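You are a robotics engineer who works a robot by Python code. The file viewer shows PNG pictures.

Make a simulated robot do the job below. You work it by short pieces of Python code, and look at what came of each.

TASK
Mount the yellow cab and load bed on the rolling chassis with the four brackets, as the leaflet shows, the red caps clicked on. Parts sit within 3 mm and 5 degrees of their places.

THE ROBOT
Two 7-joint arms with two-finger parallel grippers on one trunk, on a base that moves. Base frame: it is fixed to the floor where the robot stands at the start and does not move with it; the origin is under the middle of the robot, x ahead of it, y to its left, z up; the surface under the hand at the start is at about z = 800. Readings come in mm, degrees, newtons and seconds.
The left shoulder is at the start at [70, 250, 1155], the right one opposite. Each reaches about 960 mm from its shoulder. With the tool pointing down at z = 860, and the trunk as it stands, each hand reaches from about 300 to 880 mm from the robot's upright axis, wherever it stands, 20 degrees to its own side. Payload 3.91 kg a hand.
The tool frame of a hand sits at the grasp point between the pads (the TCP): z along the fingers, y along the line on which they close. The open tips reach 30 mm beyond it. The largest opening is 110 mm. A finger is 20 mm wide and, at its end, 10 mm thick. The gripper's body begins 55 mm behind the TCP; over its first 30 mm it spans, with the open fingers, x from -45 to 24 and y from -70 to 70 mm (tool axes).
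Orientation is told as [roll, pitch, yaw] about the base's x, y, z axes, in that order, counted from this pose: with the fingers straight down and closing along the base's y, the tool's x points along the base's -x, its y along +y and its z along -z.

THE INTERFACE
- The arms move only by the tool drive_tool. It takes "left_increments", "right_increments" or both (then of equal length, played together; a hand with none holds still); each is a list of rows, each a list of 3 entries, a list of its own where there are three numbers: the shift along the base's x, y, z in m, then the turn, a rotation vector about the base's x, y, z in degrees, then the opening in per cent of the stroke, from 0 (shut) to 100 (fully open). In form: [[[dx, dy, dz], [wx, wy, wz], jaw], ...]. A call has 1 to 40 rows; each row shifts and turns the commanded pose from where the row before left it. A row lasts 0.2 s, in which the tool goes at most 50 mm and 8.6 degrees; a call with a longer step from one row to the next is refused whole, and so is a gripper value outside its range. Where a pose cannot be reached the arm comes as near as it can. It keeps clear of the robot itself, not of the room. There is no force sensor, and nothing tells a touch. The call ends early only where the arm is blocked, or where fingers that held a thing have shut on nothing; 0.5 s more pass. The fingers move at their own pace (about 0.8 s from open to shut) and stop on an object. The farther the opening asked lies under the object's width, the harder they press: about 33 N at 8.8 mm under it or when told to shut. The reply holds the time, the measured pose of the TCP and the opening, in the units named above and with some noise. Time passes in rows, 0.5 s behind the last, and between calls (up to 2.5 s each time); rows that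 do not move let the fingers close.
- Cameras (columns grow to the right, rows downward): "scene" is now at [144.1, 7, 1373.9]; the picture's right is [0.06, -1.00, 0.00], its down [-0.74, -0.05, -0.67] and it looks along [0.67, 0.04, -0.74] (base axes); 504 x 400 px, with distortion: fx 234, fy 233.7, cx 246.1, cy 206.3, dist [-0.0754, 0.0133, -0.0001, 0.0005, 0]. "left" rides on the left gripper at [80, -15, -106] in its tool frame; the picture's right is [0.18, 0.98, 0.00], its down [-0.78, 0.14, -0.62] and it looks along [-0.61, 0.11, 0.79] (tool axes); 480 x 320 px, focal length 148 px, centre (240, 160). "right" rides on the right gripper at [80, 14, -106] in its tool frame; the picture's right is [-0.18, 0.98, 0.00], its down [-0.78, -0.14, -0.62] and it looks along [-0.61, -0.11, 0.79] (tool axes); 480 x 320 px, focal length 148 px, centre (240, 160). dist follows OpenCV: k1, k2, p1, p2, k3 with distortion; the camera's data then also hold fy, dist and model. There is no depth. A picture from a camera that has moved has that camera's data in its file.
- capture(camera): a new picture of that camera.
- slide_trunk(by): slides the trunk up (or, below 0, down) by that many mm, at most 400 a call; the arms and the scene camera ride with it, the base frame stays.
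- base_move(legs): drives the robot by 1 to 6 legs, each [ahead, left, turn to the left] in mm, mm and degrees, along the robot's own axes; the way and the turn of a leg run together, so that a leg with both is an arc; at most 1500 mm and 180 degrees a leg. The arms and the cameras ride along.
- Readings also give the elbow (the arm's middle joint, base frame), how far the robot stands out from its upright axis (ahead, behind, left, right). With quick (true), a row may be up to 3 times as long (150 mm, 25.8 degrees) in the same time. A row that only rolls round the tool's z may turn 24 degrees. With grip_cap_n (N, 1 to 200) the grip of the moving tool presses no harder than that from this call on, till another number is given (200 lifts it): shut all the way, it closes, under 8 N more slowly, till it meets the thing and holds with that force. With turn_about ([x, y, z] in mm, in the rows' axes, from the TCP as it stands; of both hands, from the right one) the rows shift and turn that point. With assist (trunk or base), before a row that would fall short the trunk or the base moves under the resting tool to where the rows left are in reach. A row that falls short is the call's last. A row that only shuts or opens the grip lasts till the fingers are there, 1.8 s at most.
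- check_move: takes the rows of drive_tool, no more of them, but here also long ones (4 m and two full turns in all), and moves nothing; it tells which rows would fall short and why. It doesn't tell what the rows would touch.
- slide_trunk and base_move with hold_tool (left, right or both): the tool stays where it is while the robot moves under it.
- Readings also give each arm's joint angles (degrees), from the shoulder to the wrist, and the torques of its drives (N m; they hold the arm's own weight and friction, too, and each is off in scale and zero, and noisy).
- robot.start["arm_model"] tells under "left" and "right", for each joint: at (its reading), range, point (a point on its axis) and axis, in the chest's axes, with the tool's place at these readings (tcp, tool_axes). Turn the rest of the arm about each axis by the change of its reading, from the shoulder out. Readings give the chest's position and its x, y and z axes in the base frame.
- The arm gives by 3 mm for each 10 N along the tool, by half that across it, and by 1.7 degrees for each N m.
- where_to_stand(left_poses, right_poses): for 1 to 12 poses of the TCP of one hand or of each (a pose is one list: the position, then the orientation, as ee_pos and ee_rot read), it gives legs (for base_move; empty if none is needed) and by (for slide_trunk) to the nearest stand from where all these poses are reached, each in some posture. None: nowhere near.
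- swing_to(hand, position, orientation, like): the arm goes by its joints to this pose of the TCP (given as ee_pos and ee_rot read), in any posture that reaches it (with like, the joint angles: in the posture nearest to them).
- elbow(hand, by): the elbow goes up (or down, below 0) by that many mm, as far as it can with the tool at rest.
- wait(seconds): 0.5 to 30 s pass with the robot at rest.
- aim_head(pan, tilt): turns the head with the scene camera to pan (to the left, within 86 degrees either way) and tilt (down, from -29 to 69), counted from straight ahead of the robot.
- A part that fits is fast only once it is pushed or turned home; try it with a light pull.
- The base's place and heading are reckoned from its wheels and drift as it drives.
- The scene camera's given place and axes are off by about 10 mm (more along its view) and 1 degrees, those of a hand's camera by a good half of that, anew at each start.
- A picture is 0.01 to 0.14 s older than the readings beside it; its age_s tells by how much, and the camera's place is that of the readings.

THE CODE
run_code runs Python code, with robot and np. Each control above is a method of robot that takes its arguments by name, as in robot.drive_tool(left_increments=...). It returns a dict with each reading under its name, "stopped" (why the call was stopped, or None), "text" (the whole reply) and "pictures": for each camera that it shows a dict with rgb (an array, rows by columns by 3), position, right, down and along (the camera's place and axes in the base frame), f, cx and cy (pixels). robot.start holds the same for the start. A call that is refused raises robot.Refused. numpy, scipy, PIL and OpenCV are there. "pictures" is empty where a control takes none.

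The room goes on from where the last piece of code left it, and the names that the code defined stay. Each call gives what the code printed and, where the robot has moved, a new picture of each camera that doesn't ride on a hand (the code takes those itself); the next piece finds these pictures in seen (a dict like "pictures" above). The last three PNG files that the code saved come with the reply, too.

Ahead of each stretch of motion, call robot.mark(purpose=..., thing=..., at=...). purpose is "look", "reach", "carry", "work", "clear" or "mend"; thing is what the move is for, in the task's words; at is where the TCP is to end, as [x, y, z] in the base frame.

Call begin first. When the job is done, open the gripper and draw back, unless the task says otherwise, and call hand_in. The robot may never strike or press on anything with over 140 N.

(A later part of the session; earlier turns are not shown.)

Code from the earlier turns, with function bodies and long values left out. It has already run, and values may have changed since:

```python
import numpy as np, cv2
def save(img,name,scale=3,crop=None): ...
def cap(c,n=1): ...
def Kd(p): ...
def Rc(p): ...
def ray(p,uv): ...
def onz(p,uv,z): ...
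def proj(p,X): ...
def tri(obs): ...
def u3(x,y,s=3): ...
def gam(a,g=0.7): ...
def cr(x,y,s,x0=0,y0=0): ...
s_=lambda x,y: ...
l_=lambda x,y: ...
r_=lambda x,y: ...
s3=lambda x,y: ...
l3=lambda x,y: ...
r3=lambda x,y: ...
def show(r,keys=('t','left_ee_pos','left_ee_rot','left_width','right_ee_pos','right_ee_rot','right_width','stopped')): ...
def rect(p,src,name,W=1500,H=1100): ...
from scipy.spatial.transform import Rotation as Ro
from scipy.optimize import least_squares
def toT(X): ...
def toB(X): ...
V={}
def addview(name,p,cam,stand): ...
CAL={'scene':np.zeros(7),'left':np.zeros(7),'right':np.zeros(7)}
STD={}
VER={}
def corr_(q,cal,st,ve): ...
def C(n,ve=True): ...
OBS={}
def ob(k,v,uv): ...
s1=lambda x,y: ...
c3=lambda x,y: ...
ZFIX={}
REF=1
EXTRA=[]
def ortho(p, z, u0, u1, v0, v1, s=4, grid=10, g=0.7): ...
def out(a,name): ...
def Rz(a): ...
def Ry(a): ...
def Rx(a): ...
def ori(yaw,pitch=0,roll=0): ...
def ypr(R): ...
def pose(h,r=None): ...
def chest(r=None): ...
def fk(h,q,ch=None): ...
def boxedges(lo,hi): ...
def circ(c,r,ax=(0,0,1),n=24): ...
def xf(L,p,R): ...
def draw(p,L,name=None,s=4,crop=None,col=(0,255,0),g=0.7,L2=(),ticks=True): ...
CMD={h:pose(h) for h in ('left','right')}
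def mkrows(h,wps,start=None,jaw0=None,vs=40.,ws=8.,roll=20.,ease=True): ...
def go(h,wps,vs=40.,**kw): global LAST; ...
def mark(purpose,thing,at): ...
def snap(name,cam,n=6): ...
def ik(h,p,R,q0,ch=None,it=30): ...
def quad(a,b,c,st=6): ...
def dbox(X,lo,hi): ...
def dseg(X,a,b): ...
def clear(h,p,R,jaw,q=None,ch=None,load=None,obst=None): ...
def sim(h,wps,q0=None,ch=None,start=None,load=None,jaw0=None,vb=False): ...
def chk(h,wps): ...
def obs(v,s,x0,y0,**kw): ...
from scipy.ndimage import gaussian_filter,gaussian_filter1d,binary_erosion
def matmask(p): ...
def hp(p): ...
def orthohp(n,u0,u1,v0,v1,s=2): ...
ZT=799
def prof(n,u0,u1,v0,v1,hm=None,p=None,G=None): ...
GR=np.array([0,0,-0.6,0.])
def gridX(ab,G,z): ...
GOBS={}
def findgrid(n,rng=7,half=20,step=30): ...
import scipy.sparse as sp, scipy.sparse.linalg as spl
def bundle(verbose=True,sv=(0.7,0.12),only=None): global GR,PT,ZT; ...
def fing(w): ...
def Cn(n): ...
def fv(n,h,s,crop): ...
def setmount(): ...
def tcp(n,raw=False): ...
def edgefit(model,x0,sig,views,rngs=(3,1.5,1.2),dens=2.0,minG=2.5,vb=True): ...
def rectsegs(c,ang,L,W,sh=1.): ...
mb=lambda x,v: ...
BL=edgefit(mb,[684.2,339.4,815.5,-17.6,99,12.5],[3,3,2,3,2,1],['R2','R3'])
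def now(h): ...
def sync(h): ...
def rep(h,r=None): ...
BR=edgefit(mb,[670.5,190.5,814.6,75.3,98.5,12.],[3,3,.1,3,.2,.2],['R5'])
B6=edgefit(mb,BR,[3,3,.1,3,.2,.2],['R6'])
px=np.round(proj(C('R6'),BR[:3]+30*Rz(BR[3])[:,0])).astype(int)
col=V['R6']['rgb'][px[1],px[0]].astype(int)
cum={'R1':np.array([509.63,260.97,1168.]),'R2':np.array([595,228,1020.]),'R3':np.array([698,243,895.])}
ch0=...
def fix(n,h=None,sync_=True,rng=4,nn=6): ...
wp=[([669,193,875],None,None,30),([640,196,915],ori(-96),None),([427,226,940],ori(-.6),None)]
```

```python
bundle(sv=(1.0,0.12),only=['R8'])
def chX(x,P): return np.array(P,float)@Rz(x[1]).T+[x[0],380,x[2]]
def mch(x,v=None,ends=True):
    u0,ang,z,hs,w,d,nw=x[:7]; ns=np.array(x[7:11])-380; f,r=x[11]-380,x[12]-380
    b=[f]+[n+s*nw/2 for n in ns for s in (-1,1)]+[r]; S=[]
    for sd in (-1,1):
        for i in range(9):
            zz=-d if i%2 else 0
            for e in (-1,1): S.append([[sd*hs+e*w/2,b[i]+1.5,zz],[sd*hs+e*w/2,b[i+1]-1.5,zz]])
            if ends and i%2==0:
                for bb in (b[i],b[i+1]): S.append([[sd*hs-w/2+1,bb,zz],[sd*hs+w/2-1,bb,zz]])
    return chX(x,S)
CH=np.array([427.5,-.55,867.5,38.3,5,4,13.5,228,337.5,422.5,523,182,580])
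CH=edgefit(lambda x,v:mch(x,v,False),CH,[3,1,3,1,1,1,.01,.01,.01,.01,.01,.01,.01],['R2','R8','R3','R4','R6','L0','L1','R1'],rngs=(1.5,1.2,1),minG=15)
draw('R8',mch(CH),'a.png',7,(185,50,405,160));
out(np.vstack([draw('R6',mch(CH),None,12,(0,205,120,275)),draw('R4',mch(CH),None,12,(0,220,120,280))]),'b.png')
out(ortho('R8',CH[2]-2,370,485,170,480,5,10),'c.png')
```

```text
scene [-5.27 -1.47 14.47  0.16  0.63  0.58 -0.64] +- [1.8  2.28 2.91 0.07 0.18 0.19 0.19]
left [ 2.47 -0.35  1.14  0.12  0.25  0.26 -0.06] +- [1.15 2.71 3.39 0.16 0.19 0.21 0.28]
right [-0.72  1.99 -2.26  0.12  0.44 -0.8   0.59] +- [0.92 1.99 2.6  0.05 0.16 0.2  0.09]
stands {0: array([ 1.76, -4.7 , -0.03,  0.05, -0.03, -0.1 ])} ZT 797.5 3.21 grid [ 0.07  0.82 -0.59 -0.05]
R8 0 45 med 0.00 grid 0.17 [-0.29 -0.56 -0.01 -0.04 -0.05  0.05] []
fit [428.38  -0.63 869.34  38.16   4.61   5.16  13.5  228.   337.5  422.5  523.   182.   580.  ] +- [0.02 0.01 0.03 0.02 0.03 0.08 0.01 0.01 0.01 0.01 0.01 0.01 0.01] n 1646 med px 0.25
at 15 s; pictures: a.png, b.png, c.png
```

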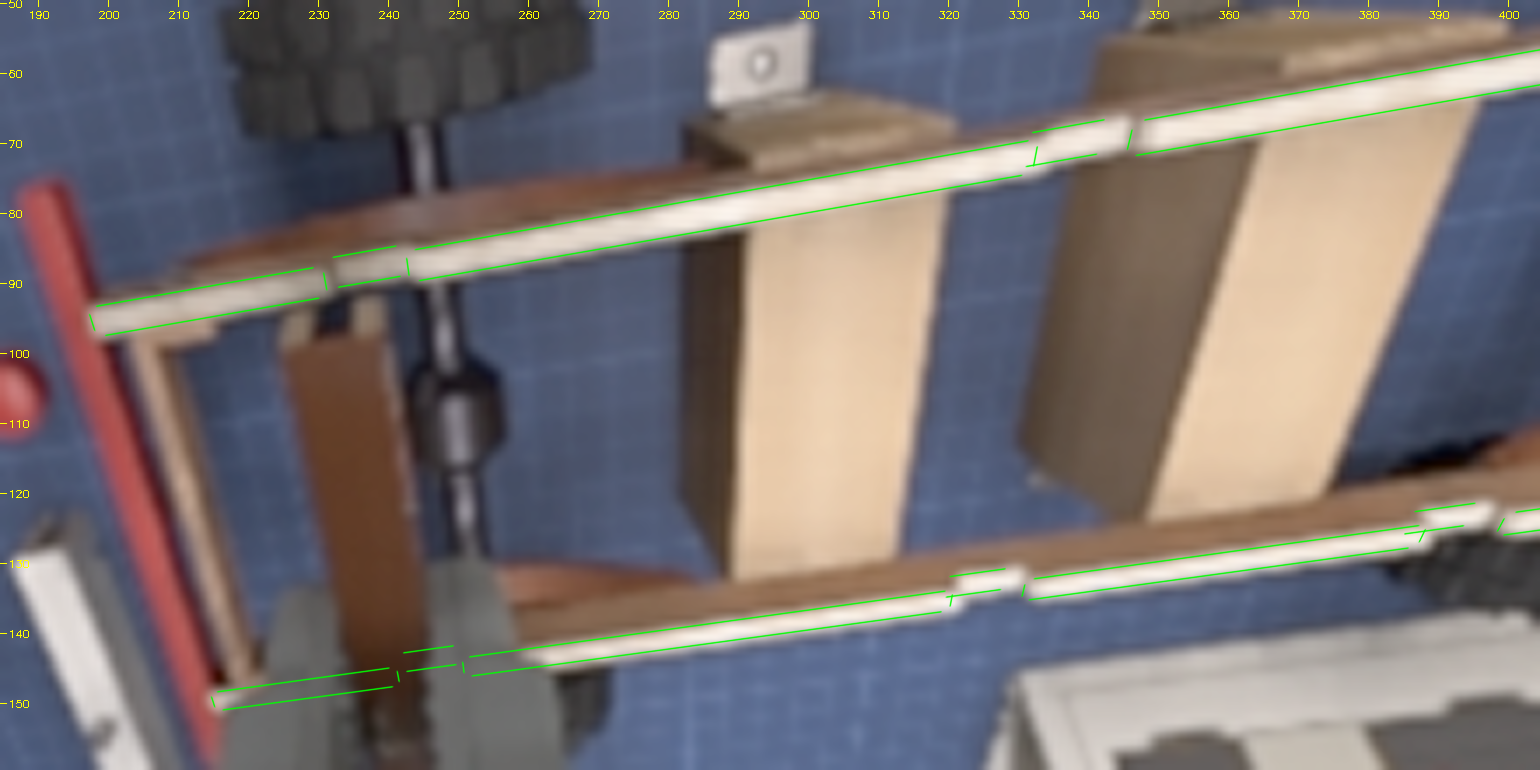

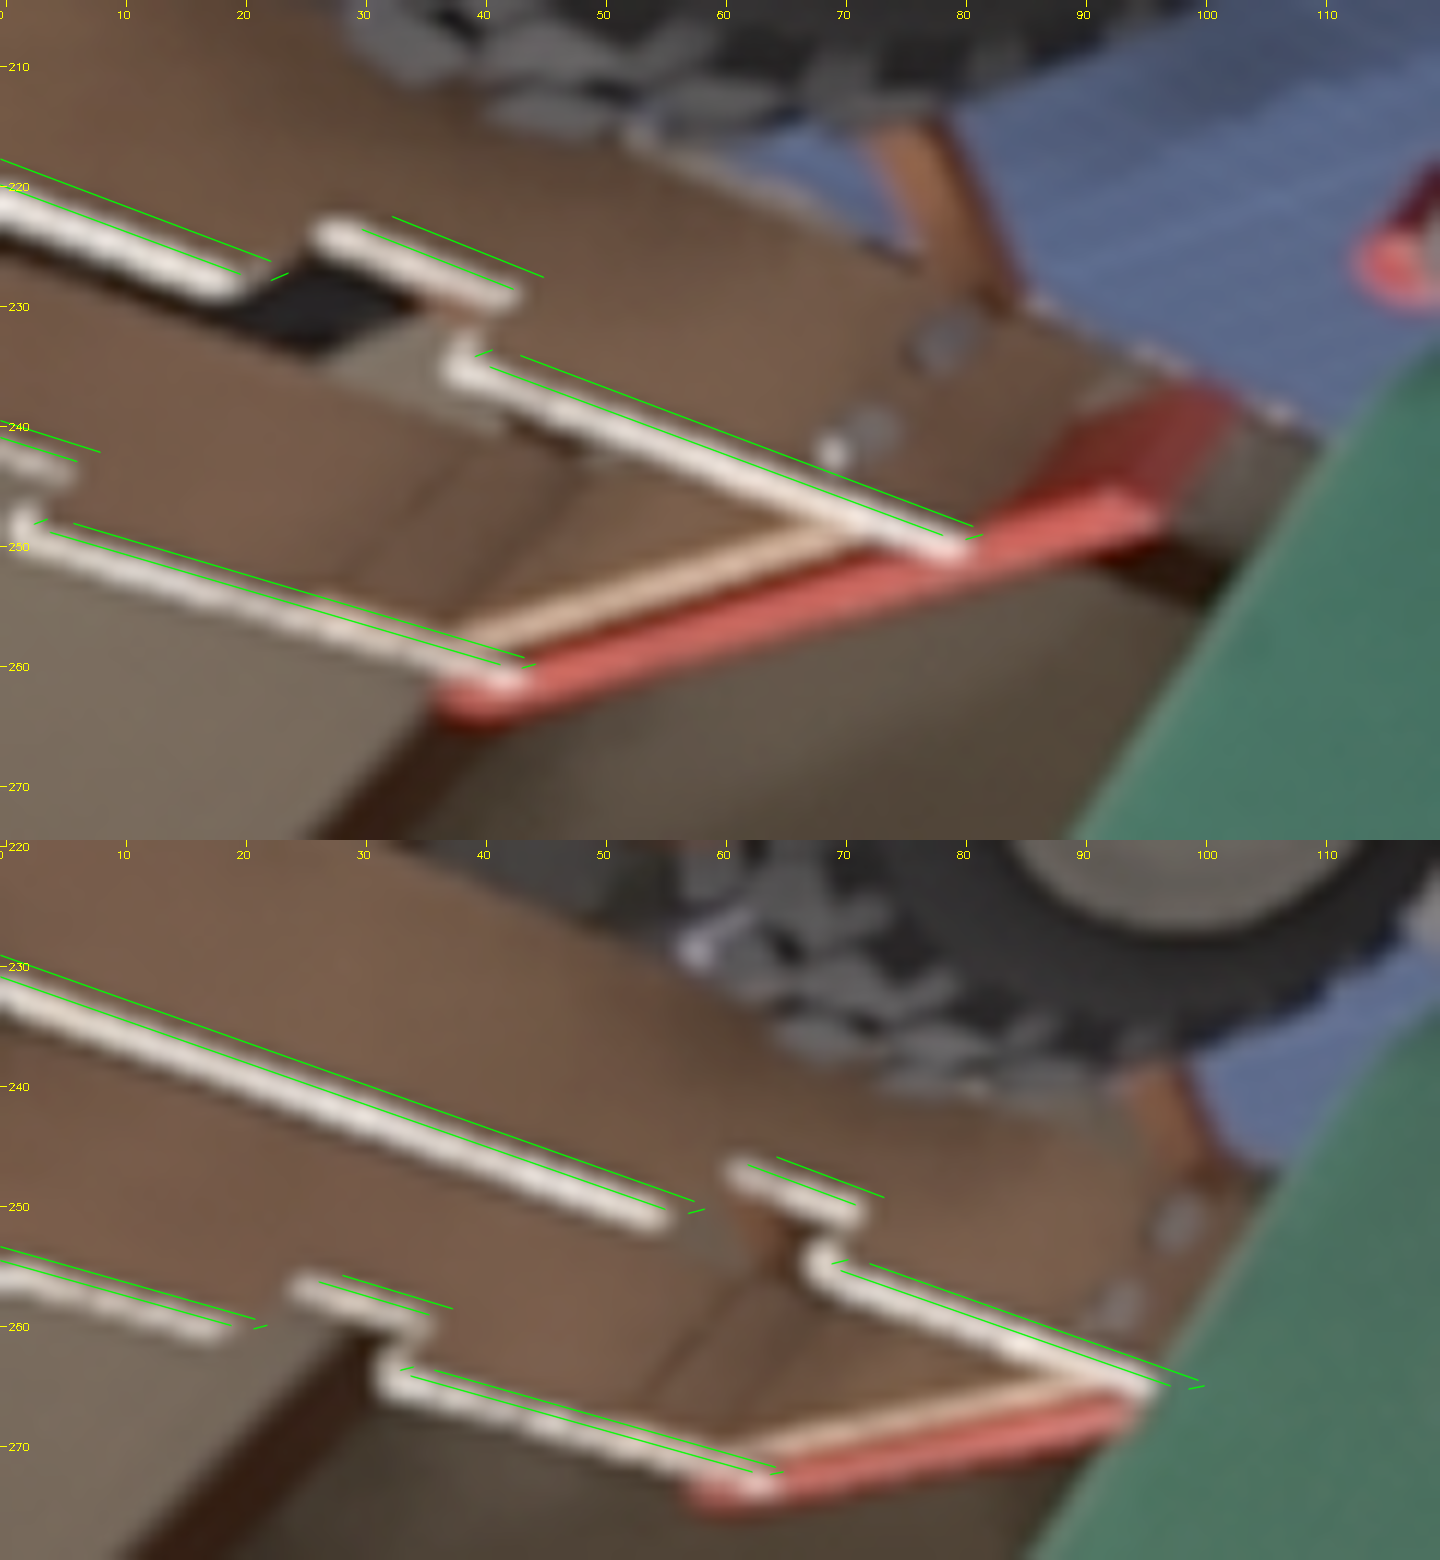

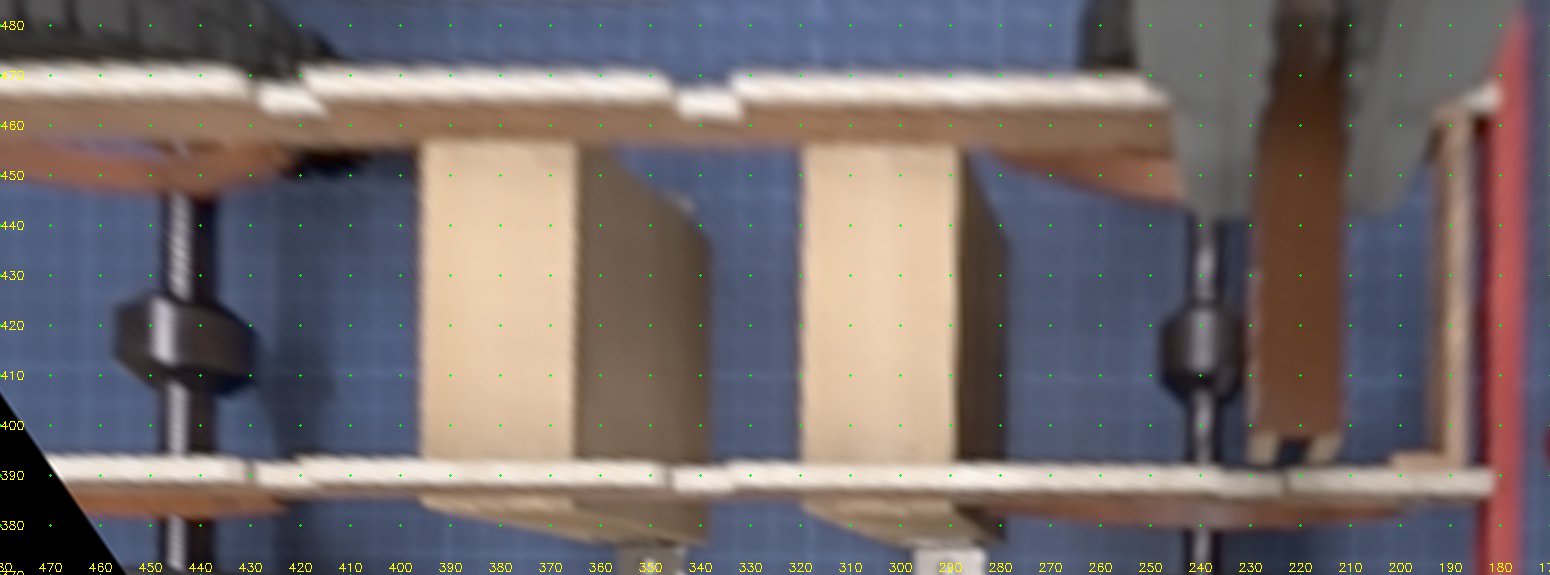

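```python
NC=10
for c in CAL: CAL[c]=np.r_[CAL[c][:7],0,0,0]
def corr_(q,cal,st,ve):
    if '_R' not in q: q['_R']=Rc(q)
    R=q['_R']; pos=q['position']+R@cal[:3]; R=R@cv2.Rodrigues(np.radians(cal[3:6]))[0]
    if ve is not None:
        pos=pos+ve[:3]; R=cv2.Rodrigues(np.radians(ve[3:6]))[0]@R
    if st is not None:
        Z=cv2.Rodrigues(np.radians(st[3:6]))[0]; c=np.array([500,300,800.])
        pos=Z@(pos-c)+c+st[:3]; R=Z@R
    p=dict(q); del p['_R']; p['position']=pos; p['right'],p['down'],p['along']=R.T
    p['f']=q['f']*(1+cal[6]/100); p['fy']=q.get('fy',q['f'])*(1+cal[6]/100)
    p['cx']=q['cx']+cal[7]; p['cy']=q['cy']+cal[8]; p['dist']=np.array(q.get('dist',np.zeros(5)))+[cal[9]/100,0,0,0,0]
    return p
def bundle(verbose=True,sv=(1.0,0.1),only=None,its=6):
    global ZT,PT,GR
    keys=[k for k in OBS if len(OBS[k])>=2]
    views=sorted({v for k in keys for v in OBS[k]}|{v for v in GOBS if len(GOBS[v][0])})
    stands=sorted({V[v]['stand'] for v in views}-{REF})
    cams=list(CAL)
    x0=[CAL[c] for c in cams]+[STD.get(s,np.zeros(6)) for s in stands]+[VER.get(v,np.zeros(6)) for v in views]+[GR,[ZT]]
    sig=[[8,8,12,1,1,1,.5,1,1,.3],[4,4,6,.6,.6,.6,.5,1,1,.3],[4,4,6,.6,.6,.6,.5,1,1,.3]]+[[15,15,.5,.1,.1,1]]*len(stands)+[[sv[0]]*3+[sv[1]]*3]*len(views)+[[10,10,2,.1],[10]]
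    x0=np.concatenate(x0); sig=np.concatenate(sig); n0=len(x0); mean=np.zeros(n0); mean[-1]=800
    Cs={v:C(v) for v in views}
    X0=np.array([tri([(Cs[v],uv) for v,uv in OBS[k].items()])[0] if k not in ZFIX else np.mean([onz(Cs[v],uv,ZT+ZFIX[k]) for v,uv in OBS[k].items()],0) for k in keys])
    idx={v:np.array([i for i,k in enumerate(keys) if v in OBS[k]],int) for v in views}
    gob={v:GOBS.get(v,(np.zeros((0,2)),np.zeros((0,2)))) for v in views}
    uvs={v:np.vstack([np.array([OBS[keys[i]][v] for i in idx[v]]).reshape(-1,2),gob[v][1]]) for v in views}
    wts={v:np.r_[np.full(len(idx[v]),1/.4),np.full(len(gob[v][0]),1/.2)] for v in views}
    zi=[i for i,k in enumerate(keys) if k in ZFIX]; zh=np.array([ZFIX[keys[i]] for i in zi])
    os_=3*NC; ov=os_+6*len(stands)
    def pr_(x,X,j,v):
        q=V[v]; ci=cams.index(q['cam'])
        st=x[os_+6*stands.index(q['stand']):][:6] if q['stand'] in stands else None
        return proj(corr_(q,x[NC*ci:NC*ci+NC],st,x[ov+6*j:ov+6*j+6]),np.vstack([X[idx[v]],gridX(gob[v][0],x[-5:-1],x[-1])]))
    def cols(j,v):
        q=V[v]; ci=cams.index(q['cam']); c=list(range(NC*ci,NC*ci+NC))+list(range(ov+6*j,ov+6*j+6))+list(range(n0-5,n0))
        if q['stand'] in stands: c+=list(range(os_+6*stands.index(q['stand']),os_+6*stands.index(q['stand'])+6))
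        return c
    x=x0.copy(); X=X0.copy(); N=n0+3*len(keys)
    for it in range(its):
        I=[];J=[];D=[];res=[];row=0; errs={}
        for j,v in enumerate(views):
            ii=idx[v]; u=pr_(x,X,j,v); e=u-uvs[v]; errs[v]=e
            w=wts[v]/np.sqrt(1+(np.linalg.norm(e,axis=1)*wts[v]/(2.0 if it>1 else 20))**2); w=np.repeat(w,2)
            m=e.size; rr=row+np.arange(m)
            for c in cols(j,v):
                y=x.copy(); y[c]+=1e-3
                I.append(rr);J.append(np.full(m,c));D.append(w*((pr_(y,X,j,v)-u)/1e-3).ravel())
            if len(ii):
              for a in range(3):
                k=2*len(ii); I.append(rr[:k]);J.append(np.repeat(n0+3*ii+a,2));D.append((w*((pr_(x,X+1e-3*np.eye(3)[a],j,v)-u)/1e-3).ravel())[:k])
            res.append(w*e.ravel()); row+=m
        I.append(row+np.arange(n0));J.append(np.arange(n0));D.append(1/sig);res.append((x-mean)/sig);row+=n0
        if zi:
            rr=row+np.arange(len(zi)); I+= [rr,rr]; J+=[n0+3*np.array(zi)+2,np.full(len(zi),n0-1)]; D+=[np.full(len(zi),1/.3),np.full(len(zi),-1/.3)]
            res.append((X[zi,2]-x[-1]-zh)/.3); row+=len(zi)
        for fn in EXTRA:
            g=lambda x:fn({c:x[NC*i:NC*i+NC] for i,c in enumerate(cams)})
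            e=g(x); rr=row+np.arange(len(e))
            for c in range(os_):
                y=x.copy();y[c]+=1e-3; I.append(rr);J.append(np.full(len(e),c));D.append((g(y)-e)/1e-3)
            res.append(e);row+=len(e)
        A=sp.csr_matrix((np.concatenate(D),(np.concatenate(I),np.concatenate(J))),shape=(row,N)); b=np.concatenate(res)
        H=(A.T@A+1e-6*sp.eye(N)).tocsc(); lu=spl.splu(H); d=-lu.solve(A.T@b)
        x+=d[:n0]; X+=d[n0:].reshape(-1,3)
    sd=np.sqrt([lu.solve(np.eye(N,1,-i).ravel())[i] for i in list(range(os_))+[n0-1]])
    for i,c in enumerate(cams): CAL[c]=x[NC*i:NC*i+NC].copy()
    for i,s in enumerate(stands): STD[s]=x[os_+6*i:os_+6*i+6].copy()
    for j,v in enumerate(views): VER[v]=x[ov+6*j:ov+6*j+6].copy()
    ZT=x[-1]; GR=x[-5:-1].copy(); PT={k:X[i] for i,k in enumerate(keys)}
    if verbose:
        for i,c in enumerate(cams): print(c,CAL[c],'+-',sd[NC*i:NC*i+NC])
        print('stands',STD,'ZT',round(ZT,2),round(sd[-1],2),'grid',GR)
        for v in (only or views):
            if v not in errs: continue
            n=np.linalg.norm(errs[v],axis=1); k=len(idx[v])
            print(v,k,len(n)-k,'med %.2f grid %.2f'%(np.median(n[:k]) if k else 0,np.median(n[k:]) if len(n)>k else 0),VER[v],[(keys[idx[v][i]],round(float(n[i]),1)) for i in np.where(n[:k]>1.0)[0]])
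obs('R6',12,0,205,ff=(968,552),nf=(525,684))
obs('R4',12,0,220,ff=(1150,1392-840),nf=(772,1490-840))
obs('R8',7,185,50,nf=(91,323),ff=(210,702))
obs('R8',3,0,0,capA=(555,321),capB=(526,429),leafBR=(992,437),w1pin=(594,467))
bundle()
for n in V: findgrid(n,2)
bundle(only=['R8'])
CH=edgefit(lambda x,v:mch(x,v,False),CH,[3,1,3,1,1,1,.01,.01,.01,.01,.01,.01,.01],['R2','R8','R3','R4','R6','L0','L1','R1'],rngs=(1.5,1.2,1),minG=15)
out(np.vstack([draw('R6',mch(CH),None,12,(0,215,120,270)),draw('R4',mch(CH),None,12,(0,230,120,280))]),'b.png')
draw('R8',mch(CH),'a.png',7,(185,50,405,160));
```

```text
scene [-6.58 -2.09  9.36  0.39  0.56  0.61 -0.1  -0.65 -1.19  0.01] +- [1.84 2.33 3.46 0.17 0.18 0.19 0.31 0.31 0.69 0.11]
left [ 1.29 -1.35 -0.3  -0.05  0.2   0.27  0.09 -0.84  0.12 -0.02] +- [1.5  2.76 3.45 0.17 0.21 0.21 0.33 0.58 0.5  0.11]
right [-1.84  1.8  -1.19  0.28  0.41 -0.78  0.08 -0.6  -0.6  -0.04] +- [0.94 2.02 2.68 0.1  0.15 0.2  0.21 0.09 0.25 0.03]
stands {0: array([ 1.92, -4.64, -0.21,  0.07, -0.03, -0.11])} ZT 797.82 3.27 grid [-0.53  1.09 -0.62  0.01]
L0 16 23 med 0.53 grid 0.11 [-0.1   0.68 -0.72  0.02  0.02  0.02] [('nr', 1.0), ('l2BL', 1.4), ('gb', 1.0)]
L1 9 17 med 0.24 grid 0.18 [-0.23 -0.6   0.68 -0.02 -0.01 -0.02] []
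R0 18 27 med 0.35 grid 0.12 [ 0.08 -0.19 -0.01 -0.01 -0.   -0.05] [('nr', 1.5), ('bedtop', 1.1)]
R1 19 49 med 0.36 grid 0.17 [ 0.44  0.03 -0.04  0.04 -0.04  0.01] [('l2BL', 1.0), ('bedtop', 1.4), ('bedtop2', 1.5), ('bg', 1.7)]
R2 23 73 med 0.19 grid 0.08 [-0.18  0.18 -0.47 -0.02 -0.03 -0.04] []
R3 13 52 med 0.20 grid 0.08 [ 0.24  0.22  0.4   0.01  0.04 -0.08] []
R4 9 39 med 0.24 grid 0.10 [ 0.36 -0.51  0.42 -0.01 -0.08  0.02] [('ff', 3.3)]
R5 0 36 med 0.00 grid 0.11 [-1.05  0.2  -0.71  0.07  0.04 -0.01] []
R6 2 28 med 0.58 grid 0.10 [-0.76 -1.15  0.57 -0.01  0.01  0.09] []
R7 0 29 med 0.00 grid 0.11 [ 1.26  1.06 -0.24 -0.03  0.01  0.05] []
R8 6 45 med 0.35 grid 0.11 [-0.29 -0.02  0.17 -0.03  0.06  0.03] []
S0 30 26 med 0.31 grid 0.07 [ 0.03 -0.52 -0.11  0.06 -0.01  0.01] [('tabNL', 1.1)]
S1 26 46 med 0.24 grid 0.09 [-0.08 -0.14  0.17  0.   -0.    0.02] [('nr', 1.4)]
S2 0 41 med 0.00 grid 0.08 [ 0.13  0.24  0.13 -0.02  0.01 -0.01] []
S3 0 42 med 0.00 grid 0.09 [-0.02  0.05  0.07 -0.   -0.01 -0.  ] []
S4 0 43 med 0.00 grid 0.09 [ 0.04  0.17  0.12 -0.01  0.   -0.01] []
S8 0 39 med 0.00 grid 0.07 [ 0.14  0.29 -0.42 -0.02  0.03 -0.02] []
scene [-6.53 -2.1   9.33  0.39  0.56  0.61 -0.1  -0.67 -1.18  0.01] +- [1.84 2.33 3.46 0.17 0.18 0.19 0.31 0.31 0.69 0.11]
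left [ 1.24 -1.36 -0.23 -0.04  0.21  0.27  0.07 -0.85  0.12 -0.02] +- [1.5  2.76 3.45 0.17 0.21 0.21 0.33 0.58 0.5  0.11]
right [-1.81  1.85 -1.17  0.28  0.41 -0.78  0.08 -0.56 -0.56 -0.04] +- [0.94 2.02 2.68 0.1  0.15 0.2  0.21 0.09 0.25 0.03]
stands {0: array([ 1.92, -4.64, -0.2 ,  0.07, -0.03, -0.1 ])} ZT 797.79 3.27 grid [-0.55  1.05 -0.61  0.  ]
R8 6 45 med 0.36 grid 0.10 [-0.32 -0.04  0.16 -0.03  0.05  0.03] []
fit [427.98  -0.65 869.55  38.15   4.59   5.15  13.5  228.   337.5  422.5  523.   182.   580.  ] +- [0.02 0.01 0.01 0.02 0.03 0.07 0.01 0.01 0.01 0.01 0.01 0.01 0.01] n 1647 med px 0.25
at 15 s; pictures: b.png, a.png
```

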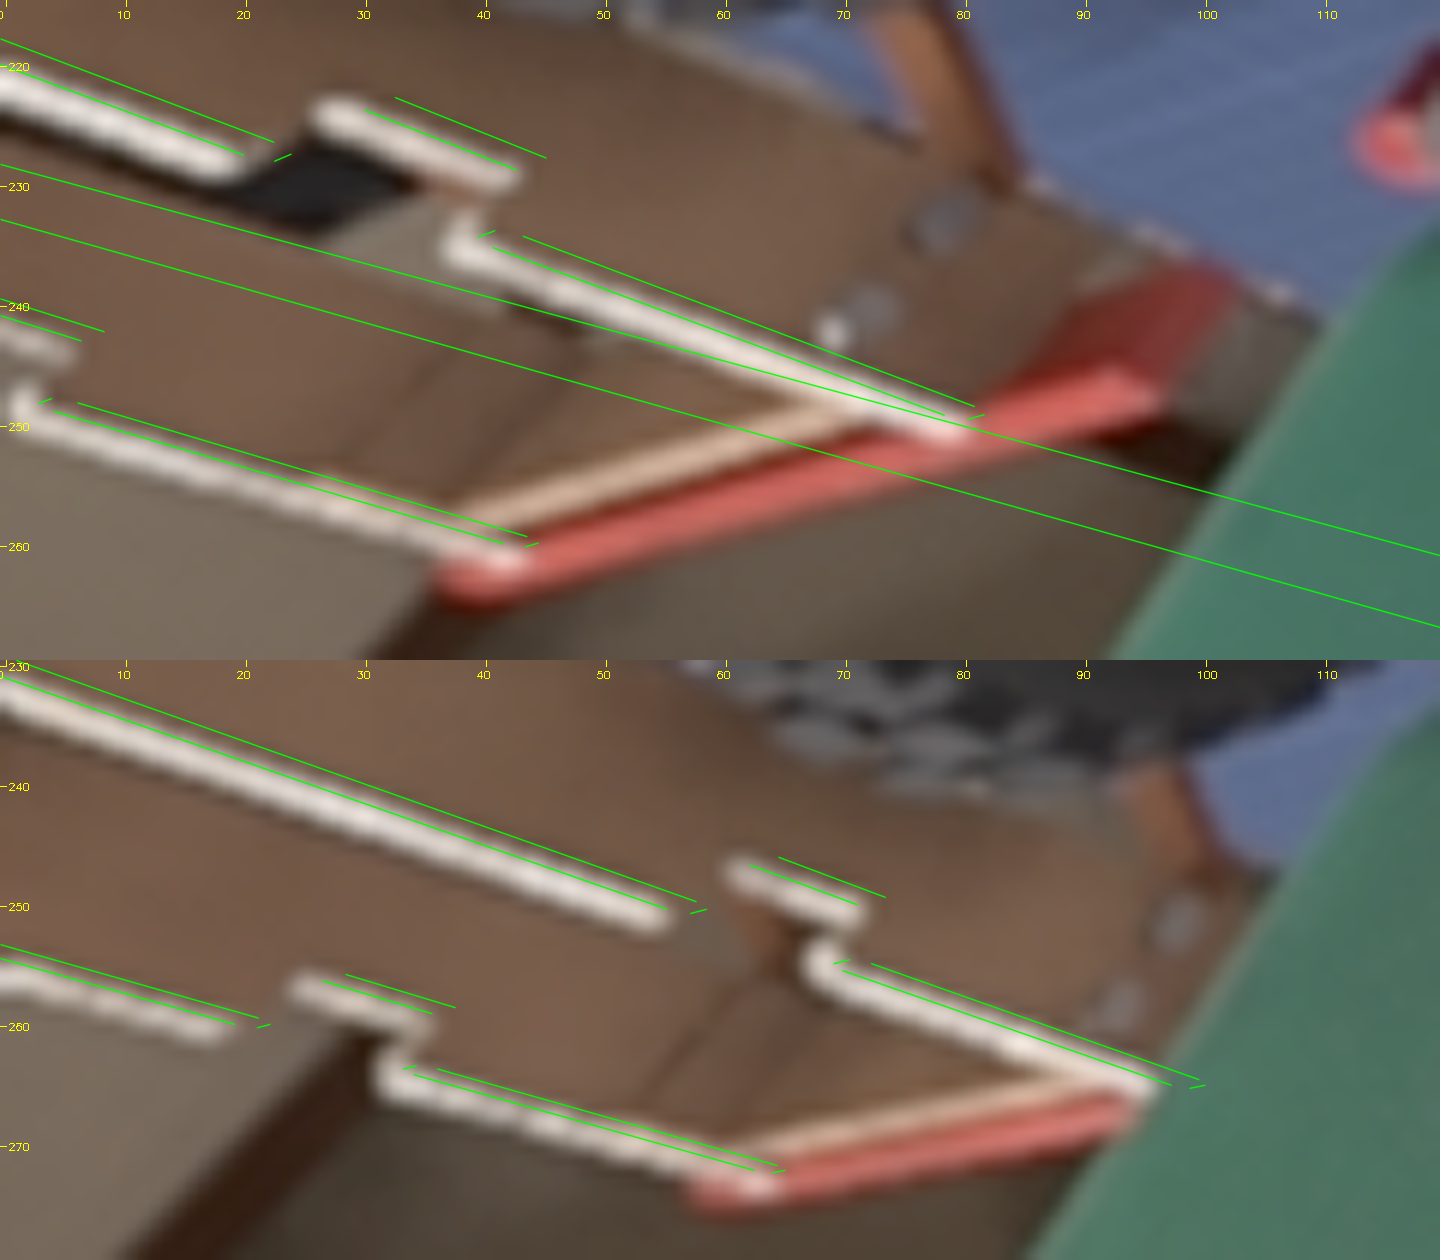

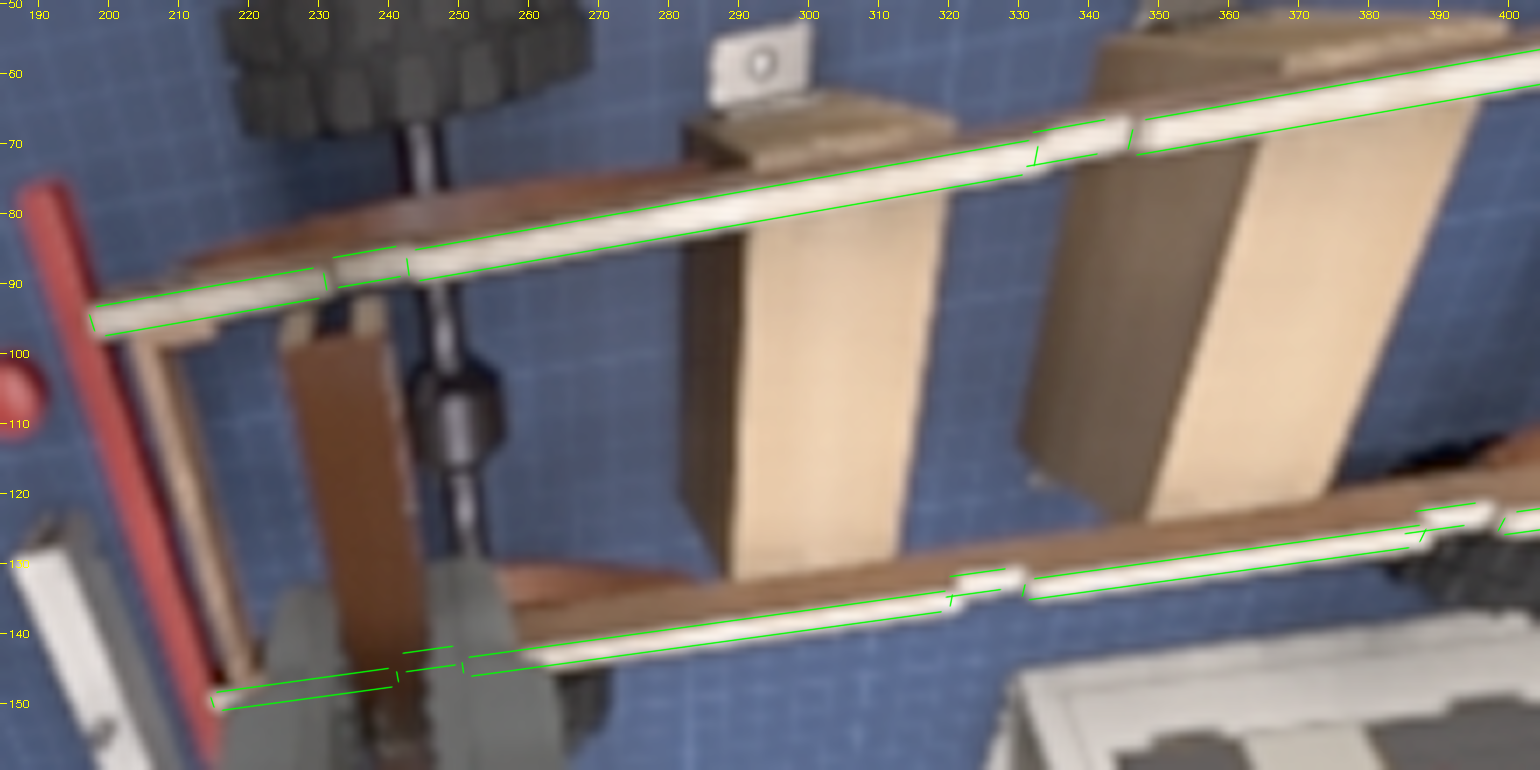

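```python
def edgefit(model,x0,sig,views,rngs=(3,1.5,1.2),dens=2.0,minG=2.5,vb=True,ridge=False,Cs=None):
    x=np.array(x0,float); x0=x.copy(); sig=np.array(sig,float); Cs=Cs or {v:C(v) for v in views}
    for rng in rngs:
        data=[]
        for v in views:
            p=Cs[v]; im=p['rgb'].astype(np.float32); Hh,Ww=im.shape[:2]
            for k,sg in enumerate(model(x,v)):
                sg=np.array(sg); e=proj(p,sg); Ln=np.linalg.norm(e[1]-e[0])
                if Ln<.5 or (abs(e)>1500).any(): continue
                m=max(1,int(Ln/dens)); nrm=np.array([e[0,1]-e[1,1],e[1,0]-e[0,0]])/Ln
                ts=(np.arange(m)+.5)/m
                for t,u in zip(ts,proj(p,sg[0]+ts[:,None]*(sg[1]-sg[0]))):
                    if not(3<u[0]<Ww-4 and 3<u[1]<Hh-4): continue
                    ds=np.arange(-rng-1,rng+1.01,.1); P_=u+ds[:,None]*nrm
                    pr=cv2.remap(im,P_[None,:,0].astype(np.float32),P_[None,:,1].astype(np.float32),cv2.INTER_CUBIC)[0]
                    g=gaussian_filter1d(pr.mean(1),6) if ridge else np.linalg.norm(gaussian_filter1d(pr,4,axis=0,order=1),axis=1)*10
                    gi=g[10:-10]; i=gi.argmax()
                    if i in (0,len(gi)-1) or gi[i]<minG: continue
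                    data.append((v,k,t,u+ds[10+i]*nrm,nrm))
        by={v:[d for d in data if d[0]==v] for v in views}
        def f(x):
            r=[]
            for v in views:
                if not by[v]: continue
                S=np.array(model(x,v)); k=[d[1] for d in by[v]]; t=np.array([d[2] for d in by[v]])[:,None]
                u=proj(Cs[v],S[k,0]*(1-t)+S[k,1]*t)
                r.append(((u-[d[3] for d in by[v]])*[d[4] for d in by[v]]).sum(1)/.3)
            r=np.concatenate(r); r=np.sign(r)*np.sqrt(np.log1p(r*r))
            return np.r_[r,(x-x0)/sig]
        s=least_squares(lambda d:f(x+d),x*0); x=x+s.x
    if vb: print('fit',x,'+-',np.sqrt(np.diag(np.linalg.inv(s.jac.T@s.jac))),'n',len(data),'med px %.2f'%(.3*np.median(abs(s.fun[:len(data)]))))
    return x
CH[2]=872.3; CH[4]=0
CH=edgefit(lambda x,v:mch(x,v,False)[::2],CH,[3,1,3,1,.001,1,.01,.01,.01,.01,.01,.01,.01],['R2','R8','R3','R4','R5','R6','L0','L1','R1','S1'],rngs=(2.5,1.5,1.2),minG=130,ridge=True)
CH[4]=4
CH=edgefit(mch,CH,[.01,.01,.01,.01,1,.01,1,2,2,2,2,2,2],['R2','R8','R3','R4','R5','R6'],rngs=(1.2,1),minG=15)
out(np.vstack([draw('R6',mch(CH)[[0,1,2,3,4,5,6,7,8,28,29,30,31,32,33,34,35,36]],None,12,(0,215,120,270)),draw('R2',mch(CH),None,12,(80,10,200,90))]),'b.png')
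draw('R8',mch(CH),'a.png',7,(185,50,405,160));
out(np.vstack([ortho('R5',z,610,740,100,160,6,10).transpose(1,0,2) for z in (ZT,824)]),'c.png')
```

```text
fit [427.52  -0.6  870.89  37.97   0.     5.04  13.5  228.   337.5  422.5  523.   182.   580.  ] +- [0.02 0.01 0.02 0.02 0.   0.05 0.01 0.01 0.01 0.01 0.01 0.01 0.01] n 1133 med px 0.10
fit [427.54  -0.6  870.89  37.97   4.83   5.04  13.54 229.02 338.28 423.75 523.   181.49 580.  ] +- [0.01 0.01 0.01 0.01 0.03 0.01 0.24 0.14 0.3  0.28 2.   0.23 2.  ] n 1273 med px 0.25
at 15 s; pictures: b.png, a.png, c.png
```

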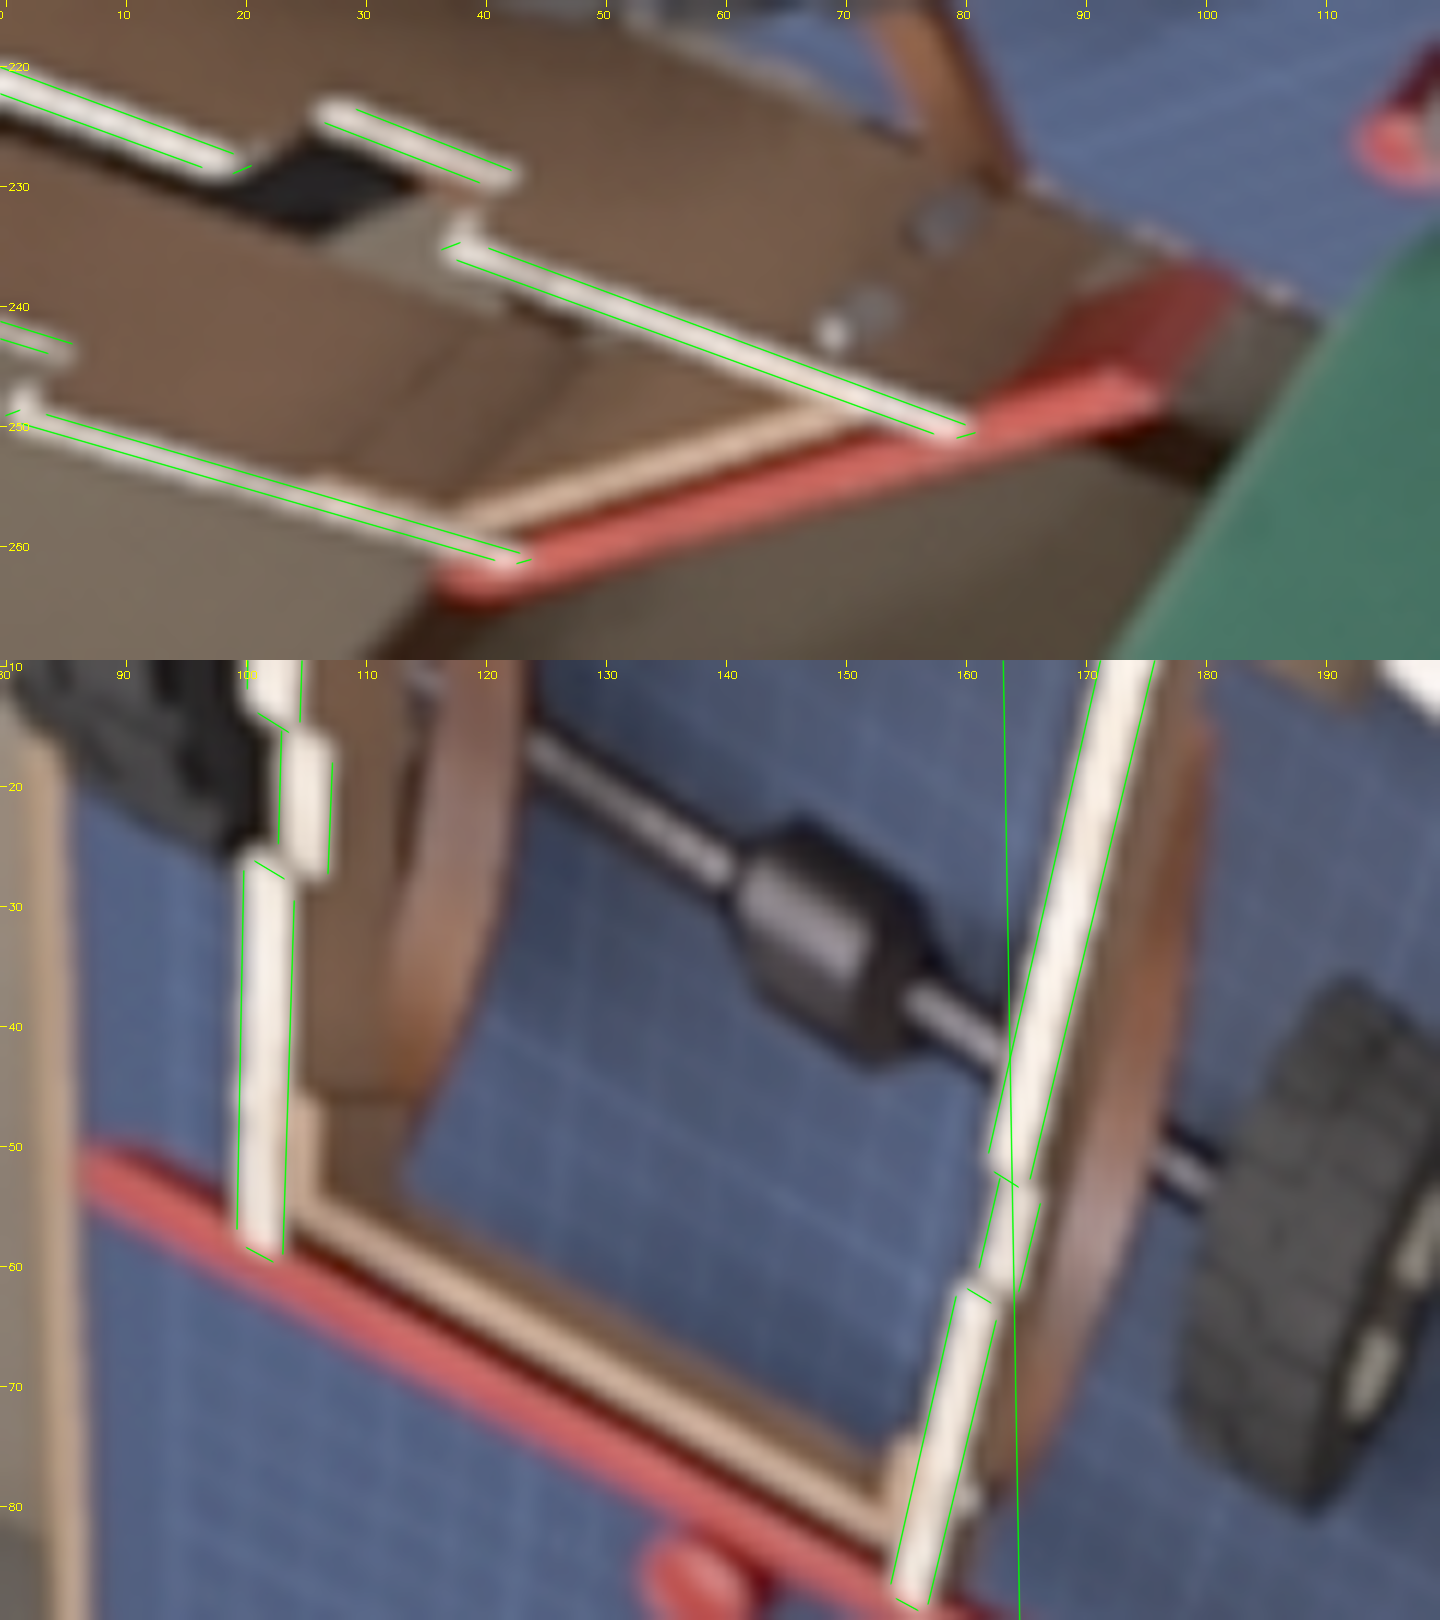

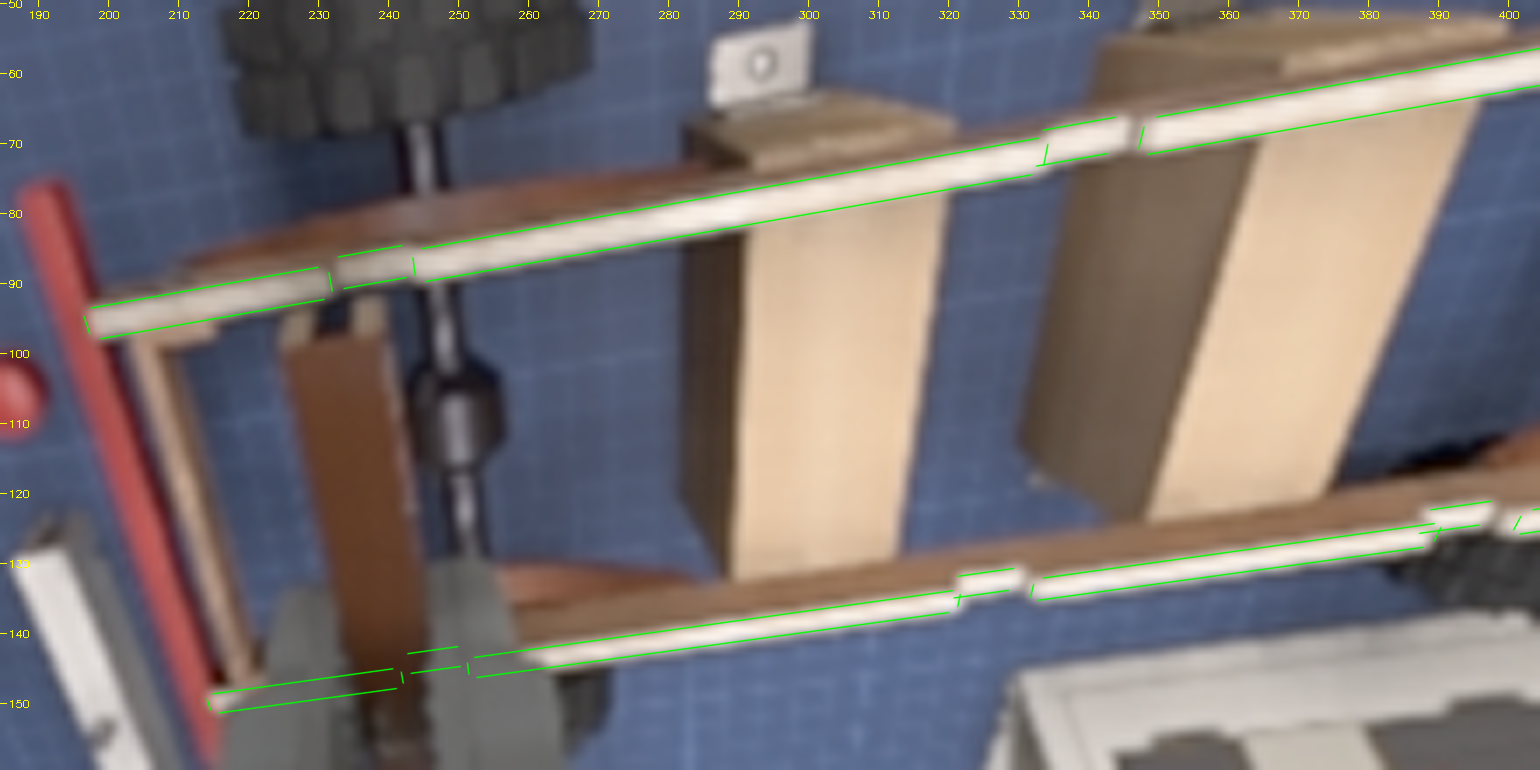

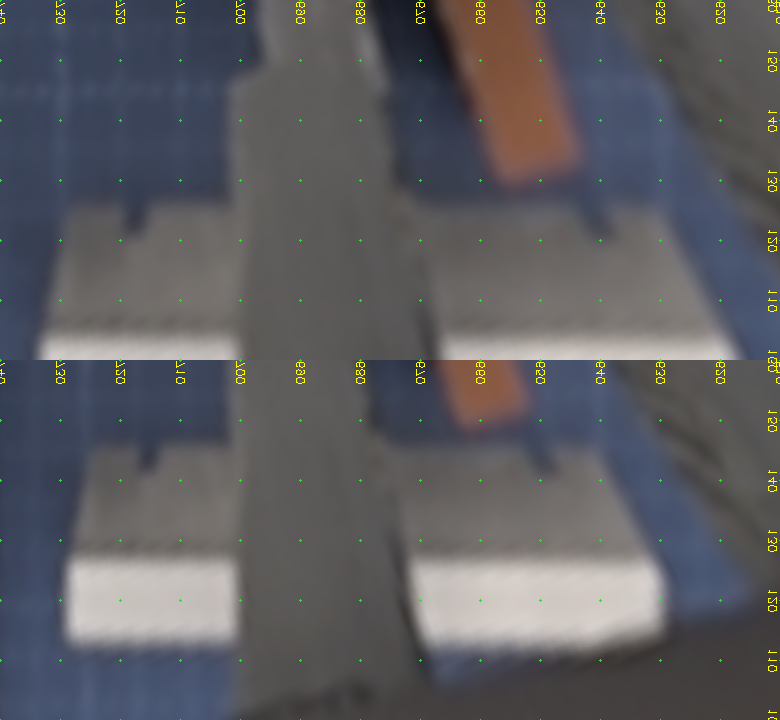

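```python
BL=edgefit(mb,BL,[3,3,2,3,2,1],['R2','R3','R4'],rngs=(1.5,1))
print('h',BL[2]-ZT)
def mnear(x,v=None,L=98.,W=12.,h=17.,side=28):
    # x: centre(3), yaw ; near end = -x of the bracket
    S=[[[-L/2+1,W/2,0],[-L/2+side,W/2,0]],[[-L/2+1,-W/2,0],[-L/2+side,-W/2,0]],[[-L/2,-W/2+1,0],[-L/2,W/2-1,0]]]
    return np.array(S)@Rz(x[3]).T+x[:3]
b7=edgefit(mnear,[669.9,190.9,BL[2],73.3-180],[2,2,.01,1],['R7'],rngs=(1.5,1),dens=1)
p,R=tcp('R7'); print('in hand R7',(b7[:3]-p)@R,b7[3]-ypr(R)[0])
INH=((b7[:3]-p)@R,R.T@Rz(b7[3]))
p,R=tcp('R8'); c=p+R@INH[0]; Rb=R@INH[1]; print(c,Ro.from_matrix(Rb).as_euler('xyz',degrees=True))
def brk(c,Rb,h=17.,L=98.): return xf(boxedges([-L/2,-6,-h],[L/2,6,0]),c,Rb)
p7,R7=tcp('R7')
out(np.hstack([draw('R7',brk(p7+R7@INH[0],R7@INH[1]),None,14,(215,85,260,190)),draw('R8',brk(c,Rb),None,14,(215,85,260,190))]),'a.png')
```

```text
fit [683.59 339.78 815.27 -17.56  98.3   11.83] +- [0.09 0.03 0.21 0.03 0.17 0.03] n 315 med px 0.10
h 17.477553673784314
fit [ 669.79  191.12  815.27 -107.07] +- [0.21 0.1  0.01 0.33] n 72 med px 0.18
in hand R7 [-1.65  0.69 14.69] -0.2195532268434448
[431.63 225.52 927.4 ] [ 0.3   0.05 -0.72]
at 15 s; pictures: a.png
```

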